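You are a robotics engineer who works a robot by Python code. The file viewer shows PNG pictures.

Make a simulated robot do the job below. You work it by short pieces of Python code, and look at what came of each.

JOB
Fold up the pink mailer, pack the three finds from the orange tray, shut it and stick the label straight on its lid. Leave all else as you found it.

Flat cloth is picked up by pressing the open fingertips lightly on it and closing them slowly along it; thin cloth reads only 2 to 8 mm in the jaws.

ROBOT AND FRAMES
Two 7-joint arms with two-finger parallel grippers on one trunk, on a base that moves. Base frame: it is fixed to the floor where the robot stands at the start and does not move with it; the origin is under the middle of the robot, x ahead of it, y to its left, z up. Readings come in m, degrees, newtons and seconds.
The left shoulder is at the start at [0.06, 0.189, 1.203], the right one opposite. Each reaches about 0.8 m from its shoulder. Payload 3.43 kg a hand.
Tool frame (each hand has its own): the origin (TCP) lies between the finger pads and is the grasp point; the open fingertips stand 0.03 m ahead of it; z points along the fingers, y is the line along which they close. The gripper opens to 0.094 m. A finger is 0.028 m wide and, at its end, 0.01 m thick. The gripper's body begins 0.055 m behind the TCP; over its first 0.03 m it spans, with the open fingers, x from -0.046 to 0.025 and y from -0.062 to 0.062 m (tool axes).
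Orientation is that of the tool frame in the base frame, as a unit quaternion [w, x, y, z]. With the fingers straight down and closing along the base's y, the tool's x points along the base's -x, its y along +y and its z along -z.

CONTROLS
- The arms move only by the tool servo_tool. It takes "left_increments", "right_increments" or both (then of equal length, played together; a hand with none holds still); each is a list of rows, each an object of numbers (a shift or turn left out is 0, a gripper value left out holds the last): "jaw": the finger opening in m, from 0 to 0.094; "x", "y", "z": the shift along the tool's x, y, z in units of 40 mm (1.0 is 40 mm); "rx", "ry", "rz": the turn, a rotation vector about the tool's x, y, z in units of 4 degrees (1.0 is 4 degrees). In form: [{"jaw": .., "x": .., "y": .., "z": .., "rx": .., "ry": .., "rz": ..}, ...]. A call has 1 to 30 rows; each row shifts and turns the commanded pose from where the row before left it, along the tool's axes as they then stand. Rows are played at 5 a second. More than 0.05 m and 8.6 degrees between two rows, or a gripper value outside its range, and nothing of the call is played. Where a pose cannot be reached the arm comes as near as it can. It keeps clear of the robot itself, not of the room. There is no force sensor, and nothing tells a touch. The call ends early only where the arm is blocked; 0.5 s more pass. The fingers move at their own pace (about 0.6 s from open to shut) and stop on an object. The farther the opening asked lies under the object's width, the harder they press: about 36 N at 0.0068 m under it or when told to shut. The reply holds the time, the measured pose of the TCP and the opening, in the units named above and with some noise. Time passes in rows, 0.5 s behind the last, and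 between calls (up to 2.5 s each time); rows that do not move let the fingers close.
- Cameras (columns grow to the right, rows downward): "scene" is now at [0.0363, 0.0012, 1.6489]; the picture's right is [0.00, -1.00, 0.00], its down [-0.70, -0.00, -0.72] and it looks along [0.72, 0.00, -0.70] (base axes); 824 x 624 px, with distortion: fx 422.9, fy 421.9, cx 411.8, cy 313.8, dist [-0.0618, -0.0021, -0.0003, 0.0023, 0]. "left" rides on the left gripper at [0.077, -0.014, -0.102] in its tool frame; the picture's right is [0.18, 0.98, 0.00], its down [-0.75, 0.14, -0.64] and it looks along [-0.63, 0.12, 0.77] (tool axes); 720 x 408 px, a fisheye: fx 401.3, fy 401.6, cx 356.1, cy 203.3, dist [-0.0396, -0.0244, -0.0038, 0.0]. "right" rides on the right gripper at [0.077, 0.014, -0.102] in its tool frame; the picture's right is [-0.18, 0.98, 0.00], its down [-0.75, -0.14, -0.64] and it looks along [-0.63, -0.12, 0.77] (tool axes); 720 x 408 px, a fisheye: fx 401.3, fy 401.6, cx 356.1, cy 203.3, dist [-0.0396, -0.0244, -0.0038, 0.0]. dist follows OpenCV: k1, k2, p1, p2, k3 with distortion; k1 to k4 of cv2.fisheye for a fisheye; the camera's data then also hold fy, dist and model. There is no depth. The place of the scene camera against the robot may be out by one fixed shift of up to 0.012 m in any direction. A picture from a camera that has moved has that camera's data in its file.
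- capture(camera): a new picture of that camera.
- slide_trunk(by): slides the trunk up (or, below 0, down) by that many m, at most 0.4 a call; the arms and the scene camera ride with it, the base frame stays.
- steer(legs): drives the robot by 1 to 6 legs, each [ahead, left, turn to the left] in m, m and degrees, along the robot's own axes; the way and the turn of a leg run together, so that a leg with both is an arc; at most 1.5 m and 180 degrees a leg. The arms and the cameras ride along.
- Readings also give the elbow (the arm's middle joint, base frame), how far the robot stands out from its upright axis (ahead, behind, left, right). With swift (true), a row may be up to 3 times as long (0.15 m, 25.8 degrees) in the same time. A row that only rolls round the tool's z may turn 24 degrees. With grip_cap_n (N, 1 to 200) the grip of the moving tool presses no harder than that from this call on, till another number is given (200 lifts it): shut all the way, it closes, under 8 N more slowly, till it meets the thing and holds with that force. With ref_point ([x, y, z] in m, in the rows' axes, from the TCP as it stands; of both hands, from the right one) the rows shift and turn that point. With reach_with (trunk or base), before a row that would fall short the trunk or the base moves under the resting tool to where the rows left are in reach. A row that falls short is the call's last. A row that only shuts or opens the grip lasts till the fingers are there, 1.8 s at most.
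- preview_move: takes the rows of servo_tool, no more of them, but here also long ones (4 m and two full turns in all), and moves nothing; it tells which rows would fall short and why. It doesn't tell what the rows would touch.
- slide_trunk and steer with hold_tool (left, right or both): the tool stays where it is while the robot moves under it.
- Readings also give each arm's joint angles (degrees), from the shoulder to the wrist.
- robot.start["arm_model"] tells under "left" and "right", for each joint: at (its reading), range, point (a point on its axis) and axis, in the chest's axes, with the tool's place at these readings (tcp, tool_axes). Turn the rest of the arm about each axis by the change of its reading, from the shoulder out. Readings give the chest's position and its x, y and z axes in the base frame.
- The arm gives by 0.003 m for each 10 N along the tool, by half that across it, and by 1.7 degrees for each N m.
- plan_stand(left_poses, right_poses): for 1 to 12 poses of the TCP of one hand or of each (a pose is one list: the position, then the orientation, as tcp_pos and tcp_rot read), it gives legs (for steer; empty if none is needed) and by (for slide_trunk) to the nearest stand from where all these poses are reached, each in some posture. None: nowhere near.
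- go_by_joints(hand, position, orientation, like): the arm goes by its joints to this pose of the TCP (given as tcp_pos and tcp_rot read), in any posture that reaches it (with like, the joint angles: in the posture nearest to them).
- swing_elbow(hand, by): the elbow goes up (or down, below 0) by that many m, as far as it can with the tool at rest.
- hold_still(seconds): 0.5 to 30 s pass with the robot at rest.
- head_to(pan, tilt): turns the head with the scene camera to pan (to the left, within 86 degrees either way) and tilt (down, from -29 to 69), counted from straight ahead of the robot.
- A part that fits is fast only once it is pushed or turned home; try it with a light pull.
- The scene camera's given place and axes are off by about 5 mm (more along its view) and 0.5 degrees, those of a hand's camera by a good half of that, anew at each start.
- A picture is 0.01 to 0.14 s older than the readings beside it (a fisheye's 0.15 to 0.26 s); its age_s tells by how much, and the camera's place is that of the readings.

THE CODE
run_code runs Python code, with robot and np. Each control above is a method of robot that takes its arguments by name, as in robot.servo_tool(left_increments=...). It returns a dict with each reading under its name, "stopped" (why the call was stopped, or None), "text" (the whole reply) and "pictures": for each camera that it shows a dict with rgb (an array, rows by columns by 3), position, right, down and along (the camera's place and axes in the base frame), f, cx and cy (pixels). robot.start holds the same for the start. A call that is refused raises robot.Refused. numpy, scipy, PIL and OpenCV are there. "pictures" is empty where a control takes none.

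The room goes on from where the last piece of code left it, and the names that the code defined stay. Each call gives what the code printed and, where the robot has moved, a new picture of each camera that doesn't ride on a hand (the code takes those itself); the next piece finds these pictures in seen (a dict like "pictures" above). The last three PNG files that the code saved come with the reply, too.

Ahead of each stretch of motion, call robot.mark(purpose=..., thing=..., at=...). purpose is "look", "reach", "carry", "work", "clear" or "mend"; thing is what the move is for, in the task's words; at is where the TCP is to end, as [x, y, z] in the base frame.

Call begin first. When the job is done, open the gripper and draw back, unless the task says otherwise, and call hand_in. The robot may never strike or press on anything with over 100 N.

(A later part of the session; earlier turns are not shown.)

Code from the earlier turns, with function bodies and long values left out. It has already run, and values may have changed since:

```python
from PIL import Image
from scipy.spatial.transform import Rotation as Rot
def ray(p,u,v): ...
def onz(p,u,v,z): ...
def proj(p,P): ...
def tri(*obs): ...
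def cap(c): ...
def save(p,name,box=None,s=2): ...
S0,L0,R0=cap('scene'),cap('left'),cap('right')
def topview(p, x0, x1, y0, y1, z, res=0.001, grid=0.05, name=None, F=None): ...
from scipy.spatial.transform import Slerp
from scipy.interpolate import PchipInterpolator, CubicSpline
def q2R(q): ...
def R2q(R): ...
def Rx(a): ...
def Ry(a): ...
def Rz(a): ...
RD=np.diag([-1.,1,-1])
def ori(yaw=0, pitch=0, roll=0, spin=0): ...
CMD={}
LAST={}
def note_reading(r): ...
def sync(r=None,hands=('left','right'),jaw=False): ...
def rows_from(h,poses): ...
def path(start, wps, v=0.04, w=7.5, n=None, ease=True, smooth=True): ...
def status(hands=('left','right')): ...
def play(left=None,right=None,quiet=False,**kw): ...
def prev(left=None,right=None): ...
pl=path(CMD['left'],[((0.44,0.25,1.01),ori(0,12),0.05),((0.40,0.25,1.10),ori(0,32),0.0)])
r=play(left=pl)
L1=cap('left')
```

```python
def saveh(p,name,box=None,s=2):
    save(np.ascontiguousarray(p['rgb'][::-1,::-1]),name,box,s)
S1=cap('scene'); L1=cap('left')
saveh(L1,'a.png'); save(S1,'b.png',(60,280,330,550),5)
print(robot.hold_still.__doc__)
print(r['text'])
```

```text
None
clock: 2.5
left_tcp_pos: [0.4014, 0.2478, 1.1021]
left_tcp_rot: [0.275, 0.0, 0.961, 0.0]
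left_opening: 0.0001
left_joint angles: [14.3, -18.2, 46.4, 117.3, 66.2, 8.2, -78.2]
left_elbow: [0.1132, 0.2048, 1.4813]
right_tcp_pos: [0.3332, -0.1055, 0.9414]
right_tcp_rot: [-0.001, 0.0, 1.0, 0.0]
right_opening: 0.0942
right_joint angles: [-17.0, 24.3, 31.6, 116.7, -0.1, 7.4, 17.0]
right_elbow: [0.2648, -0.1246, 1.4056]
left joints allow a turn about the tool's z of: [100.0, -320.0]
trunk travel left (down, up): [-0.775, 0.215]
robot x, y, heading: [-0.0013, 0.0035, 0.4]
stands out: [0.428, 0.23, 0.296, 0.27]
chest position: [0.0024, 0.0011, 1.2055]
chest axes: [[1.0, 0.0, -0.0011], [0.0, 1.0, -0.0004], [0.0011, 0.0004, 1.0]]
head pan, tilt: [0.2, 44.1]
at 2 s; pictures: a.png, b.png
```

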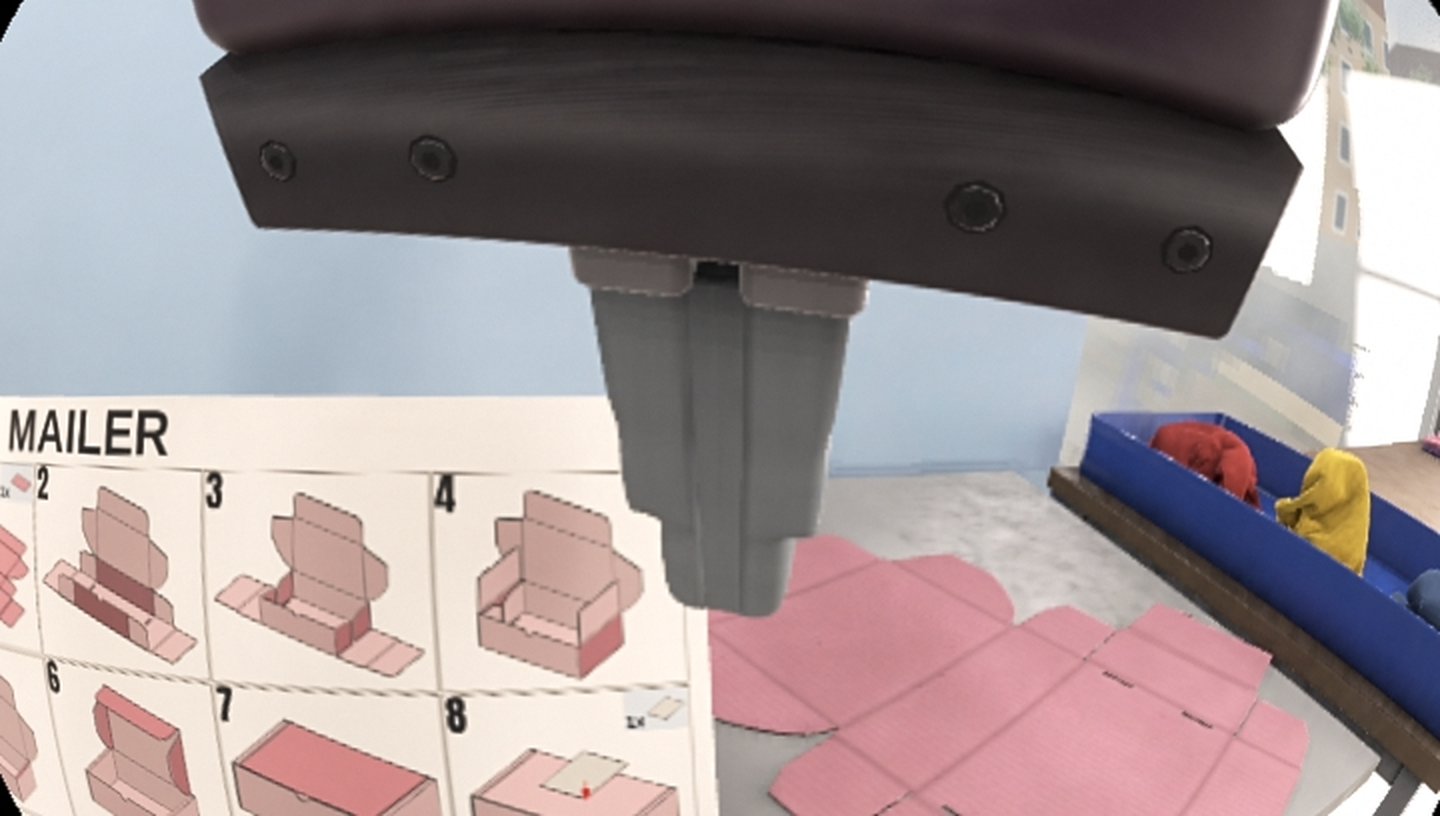

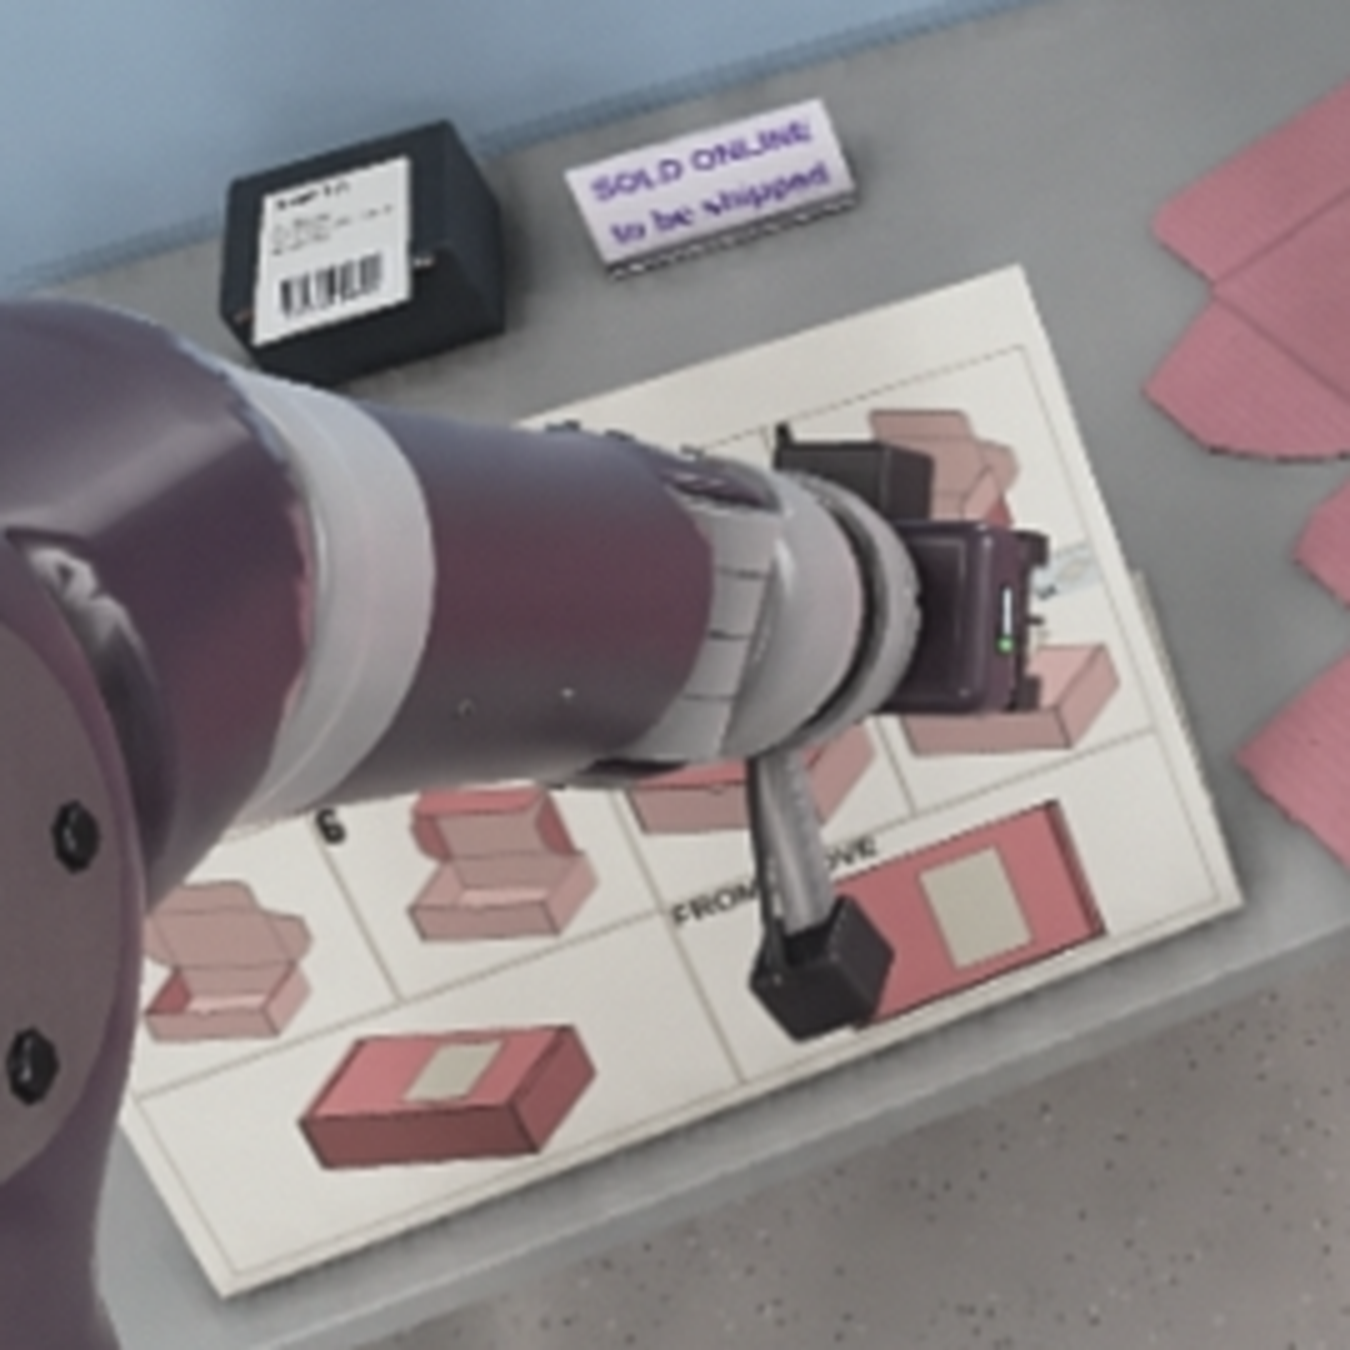

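```python
def fl(u,v): return (719-u/2+0.25,407-v/2+0.25)   # from the turned 2x hand picture
en=np.array([np.cos(np.radians(25.3)),np.sin(np.radians(25.3)),0]); et=np.array([-en[1],en[0],0])
def nt(P): P=np.asarray(P); return np.array([P@en,P@et,P[2]])
def T(name,*o):
    X,e=tri(*o); print(name,X,'nt',nt(X),e); return X
T('bin far-left top',(S1,447,215.5),(L1,*fl(1093,415)))
T('bin far-right top',(S1,521,197),(L1,*fl(1222,413)))
T('neighbour corner',(S1,434.5,236.5),(L1,*fl(1050,468)))
T('sheet top right',(S1,60+1021/5-.4,280+264/5-.4),(L1,*fl(706,398)))
T('num4',(S1,60+783/5-.4,280+437/5-.4),(L1,*fl(446,492)))
T('num6',(S1,60+331/5-.4,280+826/5-.4),(L1,*fl(53,677)))
a=lambda u,v:(270+(u+.5)/6-.5,260+(v+.5)/6-.5)
T('floor BR',(S0,*a(912,427)),(L1,*fl(1088,657)))
T('floor FR',(S0,*a(1187,606)),(L1,*fl(1237,737)))
T('lid BR',(S0,*a(779,353)),(L1,*fl(1013,622)))
T('lid BL',(S0,*a(403,645)),(L1,*fl(834,731)))
T('lid far R',(S0,*a(548,217)),(L1,*fl(888,560)))
T('R inner far',(S0,*a(1135,256)),(L1,*fl(1158,603)))
T('R inner near',(S0,*a(1380,398)),(L1,*fl(1272,654)))
T('R ear',(S0,*a(912,288)),(L1,*fl(1066,605)))
T('R dust',(S0,*a(685,175)),(L1,*fl(945,554)))
T('L ear',(S0,*a(290,783)),(L1,*fl(768,790)))
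print('table corner',nt(onz(L1,*fl(1378,768),0.772)),[nt(onz(S0,u/2,v/2,0.772)) for u,v in [(17,1172),(130,1132),(460,1005),(670,925),(945,812),(843,475),(935,585),(95,688)]])
print('legs',[nt(onz(R0,u/2,v/2,0)) for u,v in [(655,190),(560,185)]])
print('sign',nt(onz(S1,60+735/5,280+240/5,0.772)),'dispenser base',nt(onz(S1,60+505/5,280+330/5,0.772)))
FT=(np.zeros(3),en,et)
topview(S1,0.35,1.3,-0.85,0.7,0.775,name='top.png',F=FT);
topview(L1,0.45,1.15,-0.75,0.05,0.775,res=0.0007,name='a.png',F=FT);
```

```text
bin far-left top [ 1.2966 -0.125   0.8809] nt [ 1.1189 -0.6671  0.8809] [0.015, 0.015]
bin far-right top [ 1.4178 -0.3995  0.8859] nt [ 1.111  -0.9671  0.8859] [0.0153, 0.0153]
neighbour corner [ 1.3014 -0.084   0.7941] nt [ 1.1407 -0.6321  0.7941] [0.0127, 0.0127]
sheet top right [0.6014 0.2893 1.0455] nt [0.6674 0.0045 1.0455] [0.0069, 0.0069]
num4 [0.5502 0.3854 1.003 ] nt [0.6621 0.1133 1.003 ] [0.0043, 0.0043]
num6 [0.4197 0.5594 0.9188] nt [0.6185 0.3264 0.9188] [0.0005, 0.0005]
floor BR [ 0.8465 -0.0276  0.7854] nt [ 0.7535 -0.3867  0.7854] [0.0079, 0.0079]
floor FR [ 0.7327 -0.1445  0.7895] nt [ 0.6007 -0.4438  0.7895] [0.0096, 0.0096]
lid BR [0.8997 0.0352 0.7817] nt [ 0.8284 -0.3527  0.7817] [0.0078, 0.0078]
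lid BL [0.7199 0.1942 0.7813] nt [ 0.7338 -0.1321  0.7813] [0.0074, 0.0074]
lid far R [1.0004 0.1531 0.7781] nt [ 0.9699 -0.2891  0.7781] [0.0107, 0.0107]
R inner far [ 0.9663 -0.142   0.7818] nt [ 0.8129 -0.5414  0.7818] [0.01, 0.01]
R inner near [ 0.8618 -0.2472  0.7887] nt [ 0.6735 -0.5918  0.7887] [0.0084, 0.0084]
R ear [ 0.9477 -0.0299  0.7789] nt [ 0.844  -0.432   0.7789] [0.0085, 0.0085]
R dust [1.0436 0.0868 0.7704] nt [ 0.9806 -0.3675  0.7704] [0.0091, 0.0091]
L ear [0.6446 0.2319 0.7859] nt [ 0.6819 -0.0658  0.7859] [0.006, 0.006]
table corner [ 0.4728 -0.5777  0.772 ] [array([0.4976, 0.6273, 0.772 ]), array([0.4979, 0.5137, 0.772 ]), array([0.4997, 0.1845, 0.772 ]), array([ 0.4954, -0.0442,  0.772 ]), array([ 0.4948, -0.3939,  0.772 ]), array([ 1.1986, -0.5994,  0.772 ]), array([ 0.8629, -0.5961,  0.772 ]), array([1.1867, 0.6249, 0.772 ])]
legs [array([ 0.5249, -0.5371,  0.    ]), array([ 0.4355, -0.64  ,  0.    ])]
sign [1.0524 0.1722 0.772 ] dispenser base [1.0345 0.3029 0.772 ]
at 2 s; pictures: top.png, a.png
```

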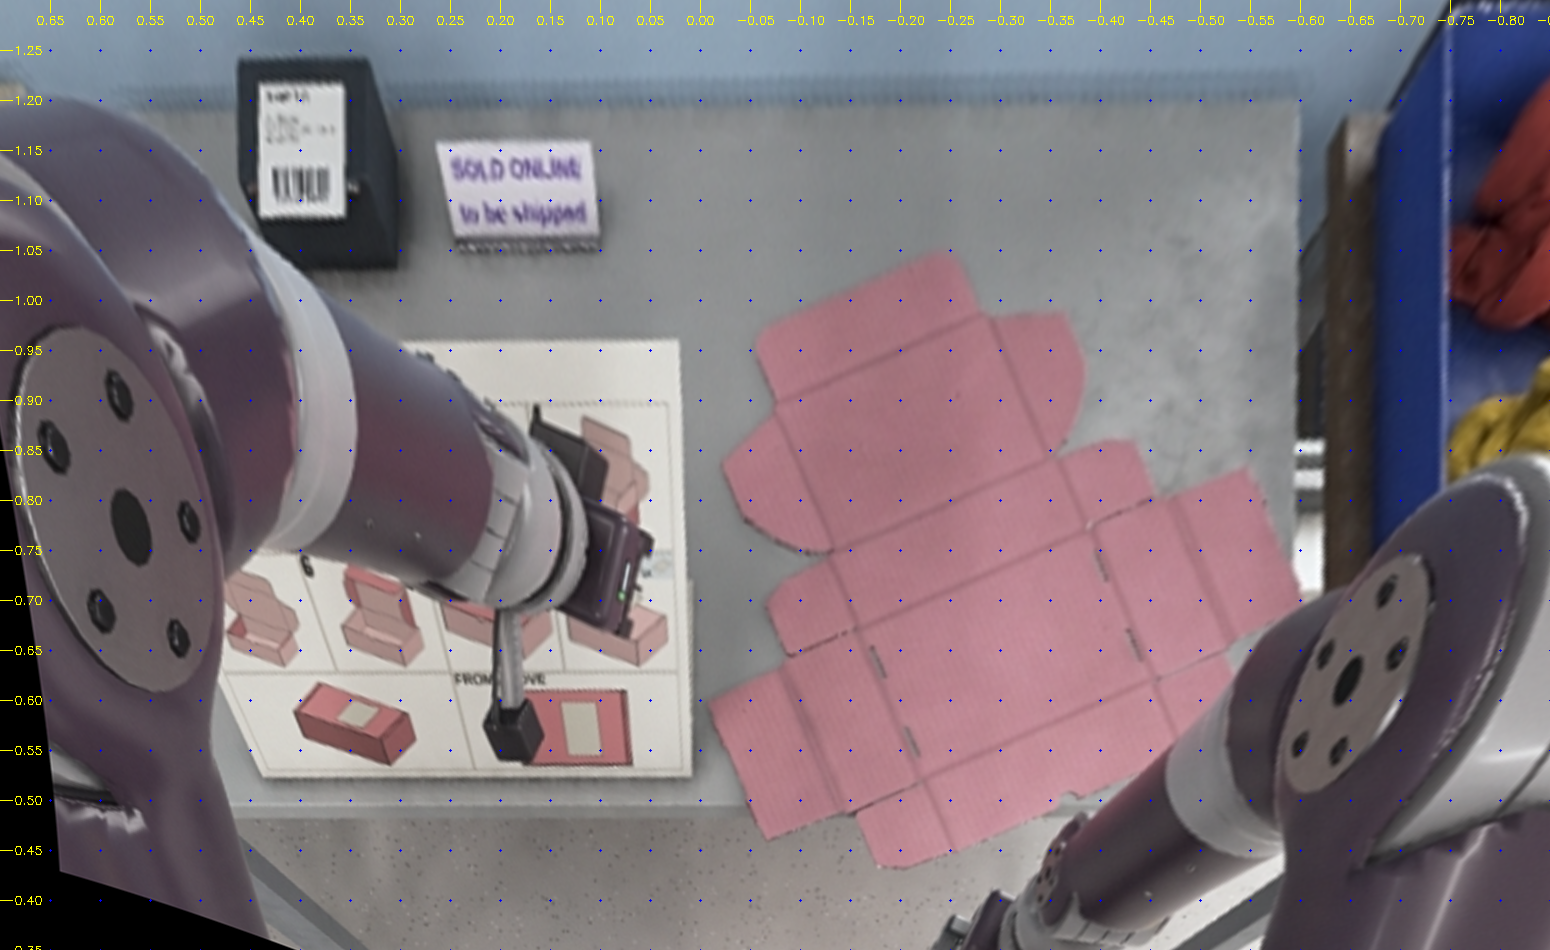

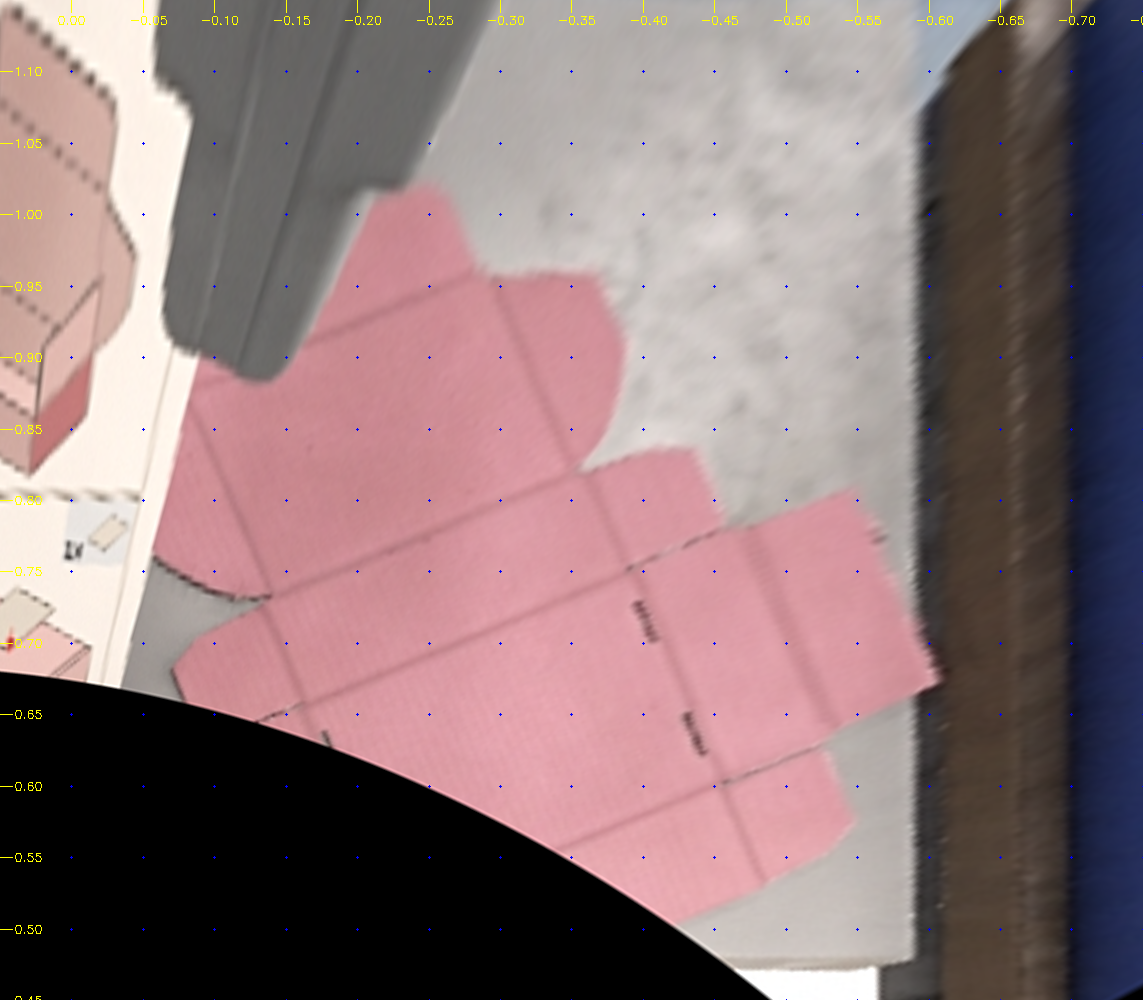

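```python
AM=robot.start['arm_model']
def fk(h,q,full=False):
    m=AM[h]; R=np.eye(3); t=np.zeros(3); pts=[];axs=[]
    for i in range(7):
        a=np.array(m['axis'][i]); a/=np.linalg.norm(a); p=np.array(m['point'][i])
        pts.append(R@p+t); axs.append(R@a)
        Ri=Rot.from_rotvec(a*np.radians(q[i]-m['at'][i])).as_matrix()
        t=t+R@(p-Ri@p); R=R@Ri
    P=R@np.array(m['tcp'])+t; RT=R@np.array(m['tool_axes']).T
    return (P,RT,np.array(pts),np.array(axs)) if full else (P,RT)
def ik(h,P,R,q0,iters=60,margin=3):
    q=np.array(q0,float); rg=np.array(AM[h]['range']); lo=rg[:,0]+margin; hi=rg[:,1]-margin
    for it in range(iters):
        p,Rt,pts,axs=fk(h,q,True)
        e=np.r_[P-p,0.2*Rot.from_matrix(R@Rt.T).as_rotvec()]
        if np.linalg.norm(e)<2e-4: break
        J=np.vstack([np.cross(axs,p-pts).T,0.2*axs.T])
        act=np.ones(7,bool)
        for k in range(3):
            Ja=J*act; dq=np.degrees(Ja.T@np.linalg.solve(Ja@Ja.T+1e-4*np.eye(6),e))
            bad=((q<=lo+1e-6)&(dq<0))|((q>=hi-1e-6)&(dq>0))
            if not bad.any(): break
            act&=~bad
        dq*=min(1,15/max(1e-9,np.abs(dq).max())); q=np.clip(q+dq,lo,hi)
    return q,np.linalg.norm(e[:3]),np.degrees(np.linalg.norm(e[3:])/0.2)
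print(fk('left',LAST['left_joint angles'])[0]+LAST['chest position'],LAST['left_tcp_pos'])
def frameR(zd,xd):
    z=np.array(zd,float); z/=np.linalg.norm(z); x=np.array(xd,float); x=x-z*(x@z); x/=np.linalg.norm(x); return np.c_[x,np.cross(z,x),z]
def track(h,poses,stand,q0,every=1):
    # poses in table frame (n,t,z); stand=(n,t,chest z)
    q=np.array(q0,float)
    for i,ps in enumerate(poses):
        q,ep,er=ik(h,np.array(ps[0])-np.array(stand),ps[1],q)
        if i%every==0 or ep>0.002 or er>1: print(i,np.round(ps[0],3),np.round(q),'elbow',np.round(fk(h,q,True)[2][3]+stand,2),'BAD %.3f %.1f'%(ep,er) if ep>0.002 or er>1 else '')
    return q
def about(pose,c,ax,deg):
    Rr=Rot.from_rotvec(np.array(ax,float)/np.linalg.norm(ax)*np.radians(deg)).as_matrix()
    return (np.array(c)+Rr@(np.array(pose[0])-c),Rr@pose[1])+tuple(pose[2:])
ZT=0.774
for stand in [(0.12,-0.28,1.2),(0.15,-0.26,1.25)]:
  for side in (1,-1):
    print('stand',stand,'camera side',side)
    a=np.radians(35)
    p1=(np.array([0.456,-0.285,ZT]),frameR((np.cos(a),np.sin(a),0),(0,side,0)))
    start=(np.array([0.333+stand[0],-0.106+stand[1],0.941]),RD,0)
    seq=path(start,[(p1[0]-0.06*p1[1][:,2],p1[1]),p1])
    a=np.radians(12.5)
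    p2=(np.array([0.372,-0.22,ZT]),frameR((np.cos(a),np.sin(a),0),(0,side,0)))
    seq+=path(seq[-1],[about(p2,(0.455,0,ZT),(0,1,0),d) for d in (50,80,115)])
    q=track('right',seq,stand,LAST['right_joint angles'],4)
    a=np.radians(35)
    p3=(np.array([0.452,-0.475,ZT]),frameR((np.cos(a),np.sin(a),0),(0,side,0)))
    print('flip')
    seq=path(seq[-1],[(p3[0]-0.06*p3[1][:,2],p3[1]),p3]); seq=seq+[about(p3,(0.623,0,ZT),(0,1,0),d) for d in range(0,116,8)]
    q=track('right',seq,stand,q,5)
```

```text
-133.   52.  110.] elbow [ 0.27 -0.3   1.19] BAD 0.051 37.6
17 [ 0.407 -0.333  0.776] [ -60.   42.   92.   53. -134.   52.   98.] elbow [ 0.28 -0.3   1.18] BAD 0.057 40.5
18 [ 0.407 -0.326  0.774] [ -54.   43.   92.   52. -144.   52.   93.] elbow [ 0.29 -0.31  1.18] BAD 0.067 42.9
19 [ 0.407 -0.319  0.774] [ -46.   43.   92.   50. -161.   52.   89.] elbow [ 0.31 -0.33  1.18] BAD 0.076 44.2
20 [ 0.438 -0.297  0.774] [ -44.   53.   92.   34. -161.   52.   86.] elbow [ 0.31 -0.34  1.15] BAD 0.080 38.1
21 [ 0.456 -0.285  0.774] [ -43.   73.   92.    5. -161.   52.   84.] elbow [ 0.29 -0.36  1.08] BAD 0.096 29.7
22 [ 0.446 -0.277  0.78 ] [ -45.   73.   92.    5. -161.   52.   86.] elbow [ 0.29 -0.36  1.08] BAD 0.101 25.9
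23 [ 0.432 -0.263  0.791] [ -47.   74.   92.    5. -161.   52.   90.] elbow [ 0.29 -0.35  1.08] BAD 0.109 19.0
24 [ 0.421 -0.251  0.801] [ -60.   36.   92.   54. -142.   52.   94.] elbow [ 0.28 -0.3   1.2 ] BAD 0.036 23.8
25 [ 0.413 -0.24   0.81 ] [ -64.   33.   92.   58. -137.   52.   97.] elbow [ 0.26 -0.29  1.21] BAD 0.024 17.4
26 [ 0.407 -0.231  0.819] [ -67.   30.   92.   61. -135.   52.  100.] elbow [ 0.26 -0.29  1.22] BAD 0.015 10.8
27 [ 0.404 -0.225  0.826] [ -68.   28.   92.   64. -135.   52.  104.] elbow [ 0.25 -0.29  1.23] BAD 0.006 4.2
28 [ 0.402 -0.221  0.833] [ -67.   24.   92.   67. -135.   49.  106.] elbow [ 0.25 -0.29  1.25] 
32 [ 0.432 -0.22   0.855] [ -46.   11.   87.   67. -156.    5.  110.] elbow [ 0.31 -0.34  1.3 ] 
36 [ 0.474 -0.22   0.854] [ -31.   32.   77.   38. -153.  -43.  101.] elbow [ 0.37 -0.36  1.25] 
flip
0 [ 0.482 -0.248  0.844] [ -25.   39.   73.   35. -153.  -51.   97.] elbow [ 0.39 -0.37  1.23] 
5 [ 0.428 -0.426  0.808] [  7.  17.  92.  73. -63. -23. -42.] elbow [ 0.36 -0.49  1.27] 
10 [ 0.407 -0.496  0.784] [ 51.  44.  91.  62. -75. -55. -93.] elbow [ 0.3  -0.62  1.18] 
15 [ 0.403 -0.509  0.774] [  70.   81.   76.   36. -103.  -81.  -99.] elbow [ 0.24 -0.65  1.07] 
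20 [ 0.454 -0.475  0.798] [ 49.  72.  80.  41. -82. -85. -99.] elbow [ 0.31 -0.61  1.09] 
25 [ 0.509 -0.475  0.901] [ 29.  21.  75.  82. -76. -52. -56.] elbow [ 0.36 -0.57  1.3 ] 
30 [ 0.617 -0.475  0.945] [  16.   48.   24.   76. -134.  -51.   38.] elbow [ 0.45 -0.55  1.32] 
stand (0.15, -0.26, 1.25) camera side 1
0 [ 0.475 -0.366  0.929] [-16.  36.  32. 115. -22.  -7.  39.] elbow [ 0.45 -0.38  1.41] 
4 [ 0.431 -0.362  0.855] [ -2.  52.  50. 109. -30. -53.  39.] elbow [ 0.48 -0.44  1.28] 
8 [ 0.412 -0.351  0.803] [ 16.  78.  56.  87. -49. -77.  39.] elbow [ 0.44 -0.52  1.15] 
12 [ 0.407 -0.331  0.777] [  15.  105.   50.   63.  -55. -101.   54.] elbow [ 0.39 -0.5   1.05] 
16 [ 0.456 -0.285  0.774] [ -30.  107.   68.   21.   -5. -105.   89.] elbow [ 0.32 -0.38  1.04] 
20 [ 0.413 -0.24   0.81 ] [-74.  66.  88.  45.  44. -80. 112.] elbow [ 0.26 -0.27  1.16] 
24 [ 0.402 -0.22   0.839] [-69.  34.  88.  67.  42. -46. 115.] elbow [ 0.28 -0.26  1.27] 
28 [ 0.443 -0.22   0.856] [-42.  27.  77.  70. -24. -10. 155.] elbow [ 0.37 -0.3   1.32] 
30 [ 0.464 -0.22   0.855] [-35.  81. -21. 127. -45. -17. 169.] elbow [ 0.46 -0.27  1.33] BAD 0.010 4.1
31 [ 0.474 -0.22   0.854] [-33.  82. -21. 127. -47. -19. 169.] elbow [ 0.47 -0.28  1.32] BAD 0.025 10.6
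32 [ 0.485 -0.22   0.851] [-30.  83. -21. 128. -49. -20. 169.] elbow [ 0.48 -0.29  1.31] BAD 0.041 17.1
33 [ 0.49  -0.22   0.849] [-30.  84. -21. 128. -50. -21. 169.] elbow [ 0.48 -0.29  1.31] BAD 0.049 20.0
flip
0 [ 0.482 -0.248  0.844] [-26.  84. -21. 128. -54. -20. 169.] elbow [ 0.49 -0.31  1.31] BAD 0.037 14.7
1 [ 0.468 -0.294  0.836] [-19.  85. -21. 128. -62. -19. 169.] elbow [ 0.51 -0.34  1.3 ] BAD 0.016 6.0
5 [ 0.428 -0.426  0.808] [ 14.  97. -21. 140. -30. -47.  91.] elbow [ 0.52 -0.53  1.23] 
10 [ 0.407 -0.496  0.784] [ 65. 114. -20. 126. -70. -56.  58.] elbow [ 0.34 -0.72  1.14] 
15 [ 0.403 -0.509  0.774] [  82.  133.  -23.   94. -112.  -75.   70.] elbow [ 0.25 -0.7   1.06] 
20 [ 0.454 -0.475  0.798] [ 61. 128. -21. 103. -92. -81.  65.] elbow [ 0.34 -0.68  1.07] 
25 [ 0.509 -0.475  0.901] [ 37.  89. -23. 139. -67. -59.  94.] elbow [ 0.46 -0.64  1.29] 
29 [ 0.593 -0.475  0.942] [  22.   72.  -20.  121. -102.  -38.  169.] elbow [ 0.48 -0.56  1.37] BAD 0.009 3.3
30 [ 0.617 -0.475  0.945] [ 21.  73. -20. 121. -99. -36. 169.] elbow [ 0.49 -0.55  1.37] BAD 0.030 11.0
31 [ 0.641 -0.475  0.944] [ 19.  74. -20. 120. -95. -34. 169.] elbow [ 0.49 -0.55  1.36] BAD 0.051 18.7
32 [ 0.664 -0.475  0.94 ] [ 17.  75. -20. 120. -92. -33. 169.] elbow [ 0.5  -0.54  1.35] BAD 0.071 26.3
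33 [ 0.687 -0.475  0.933] [ 16.  77. -20. 119. -88. -31. 169.] elbow [ 0.5  -0.53  1.35] BAD 0.090 33.8
stand (0.15, -0.26, 1.25) camera side -1
0 [ 0.477 -0.366  0.932] [-19.  14.  65.  92. -19.   6.  35.] elbow [ 0.4  -0.38  1.4 ] 
4 [ 0.441 -0.364  0.874] [ -36.   12.   92.   81. -136.   28.  151.] elbow [ 0.35 -0.34  1.33] 
8 [ 0.42  -0.359  0.828] [ -59.   39.   92.   68. -126.   52.  150.] elbow [ 0.31 -0.28  1.25] BAD 0.007 4.1
9 [ 0.417 -0.357  0.819] [ -65.   43.   92.   63. -119.   52.  145.] elbow [ 0.29 -0.27  1.23] BAD 0.013 7.8
10 [ 0.414 -0.354  0.81 ] [ -71.   47.   92.   58. -113.   52.  140.] elbow [ 0.27 -0.27  1.22] BAD 0.020 11.5
11 [ 0.412 -0.352  0.803] [ -78.   50.   92.   59. -114.   52.  144.] elbow [ 0.25 -0.26  1.2 ] BAD 0.034 14.6
12 [ 0.41  -0.349  0.796] [-126.   71.   92.   50.  -84.   52.  157.] elbow [ 0.11 -0.32  1.14] BAD 0.062 3.0
13 [ 0.409 -0.346  0.79 ] [-126.  104.   31.   96.  -91.   52.  169.] elbow [ 0.07 -0.25  1.08] BAD 0.062 5.5
14 [ 0.408 -0.342  0.785] [-126.  127.  -13.  116.  -86.   52.  162.] elbow [ 0.06 -0.24  1.06] BAD 0.063 10.7
15 [ 0.407 -0.338  0.781] [-126.  128.  -14.  115.  -86.   52.  156.] elbow [ 0.06 -0.24  1.06] BAD 0.065 16.0
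16 [ 0.407 -0.334  0.778] [-126.  121.   -2.  113.  -94.   52.  160.] elbow [ 0.06 -0.24  1.06] BAD 0.067 21.6
17 [ 0.407 -0.329  0.776] [-126.  132.  -23.  124.  -96.   52.  157.] elbow [ 0.06 -0.24  1.06] BAD 0.071 27.1
18 [ 0.407 -0.324  0.774] [-126.  124.   -8.  114.  -90.   52.  145.] elbow [ 0.06 -0.24  1.06] BAD 0.073 32.4
19 [ 0.407 -0.319  0.774] [-126.  124.   -8.  113.  -89.   52.  138.] elbow [ 0.06 -0.24  1.06] BAD 0.077 37.6
20 [ 0.438 -0.297  0.774] [-126.  136.  -23.  120.  -82.   52.  130.] elbow [ 0.06 -0.25  1.04] BAD 0.114 37.4
21 [ 0.456 -0.285  0.774] [-126.  136.  -23.  121.  -82.   52.  131.] elbow [ 0.07 -0.25  1.04] BAD 0.135 37.4
22 [ 0.446 -0.277  0.78 ] [-126.  111.   12.  106.  -93.   52.  141.] elbow [ 0.05 -0.24  1.08] BAD 0.132 33.7
23 [ 0.432 -0.263  0.791] [ -62.   63.   92.   27. -138.   52.   90.] elbow [ 0.29 -0.29  1.17] BAD 0.059 30.9
24 [ 0.421 -0.251  0.801] [ -69.   53.   92.   39. -131.   52.   95.] elbow [ 0.28 -0.27  1.2 ] BAD 0.040 26.1
25 [ 0.413 -0.24   0.81 ] [ -73.   48.   92.   46. -128.   52.   99.] elbow [ 0.27 -0.26  1.21] BAD 0.028 19.9
26 [ 0.407 -0.231  0.819] [ -74.   44.   92.   50. -127.   52.  103.] elbow [ 0.26 -0.26  1.23] BAD 0.018 13.3
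27 [ 0.404 -0.225  0.826] [ -74.   41.   92.   55. -129.   52.  107.] elbow [ 0.26 -0.26  1.24] BAD 0.009 6.9
28 [ 0.402 -0.221  0.833] [ -73.   38.   92.   60. -133.   52.  113.] elbow [ 0.27 -0.26  1.25] 
32 [ 0.432 -0.22   0.855] [ -49.   19.   92.   63. -161.   13.  118.] elbow [ 0.33 -0.31  1.31] BAD 0.001 1.2
36 [ 0.474 -0.22   0.854] [ -30.   70.    5.  101. -118.  -20.   61.] elbow [ 0.48 -0.29  1.31] 
flip
0 [ 0.482 -0.248  0.844] [ -24.   76.   -0.   98. -133.  -29.   70.] elbow [ 0.5  -0.32  1.3 ] 
5 [ 0.428 -0.426  0.808] [ 14.  38.  82.  75. -48. -30. -66.] elbow [ 0.42 -0.5   1.27] 
10 [ 0.407 -0.496  0.784] [ 65.  61.  82.  54. -86. -51. -95.] elbow [ 0.3  -0.63  1.18] 
15 [ 0.403 -0.509  0.774] [  82.   99.   59.   31. -115.  -80.  -96.] elbow [ 0.24 -0.63  1.07] 
20 [ 0.454 -0.475  0.798] [ 61.  90.  66.  37. -95. -82. -99.] elbow [ 0.3  -0.62  1.09] 
25 [ 0.509 -0.475  0.901] [ 37.  35.  73.  78. -79. -53. -65.] elbow [ 0.39 -0.59  1.3 ] 
30 [ 0.617 -0.475  0.945] [  20.   53.   25.   79. -131.  -47.   28.] elbow [ 0.48 -0.55  1.35]
at 2 s; pictures: none, as the robot has not moved
```

```python
def avg(c,n=4):
    ps=[cap(c) for i in range(n)]; p=dict(ps[-1]); p['rgb']=np.mean([q['rgb'] for q in ps],0).round().astype(np.uint8); p['cam']=c
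    return p
S1=avg('scene'); L1=avg('left'); R1=avg('right')
for p,c in ((S0,'scene'),(L0,'left'),(R0,'right')): p['cam']=c
print(L1['position'],L1['along'])
def bframe(x,y,h): 
    h=np.radians(h); return (np.array([x,y,0.]),np.array([np.cos(h),np.sin(h),0]),np.array([-np.sin(h),np.cos(h),0]))
c0=0.645*en-0.305*et; print(c0)
FB=bframe(c0[0],c0[1],47.8)
topview(S1,-0.2,0.43,-0.33,0.33,0.775,res=0.0005,name='top.png',F=FB);
topview(L0,-0.2,0.2,-0.1,0.33,0.775,res=0.0004,name='a.png',F=FB);
topview(L1,-0.2,0.43,-0.33,0.33,0.775,res=0.0005,name='b.png',F=FB);
```

```text
[0.2808 0.2337 1.147 ] [ 0.9413  0.1184 -0.316 ]
[ 0.7135 -0.0001  0.    ]
at 2 s; pictures: top.png, a.png, b.png
```

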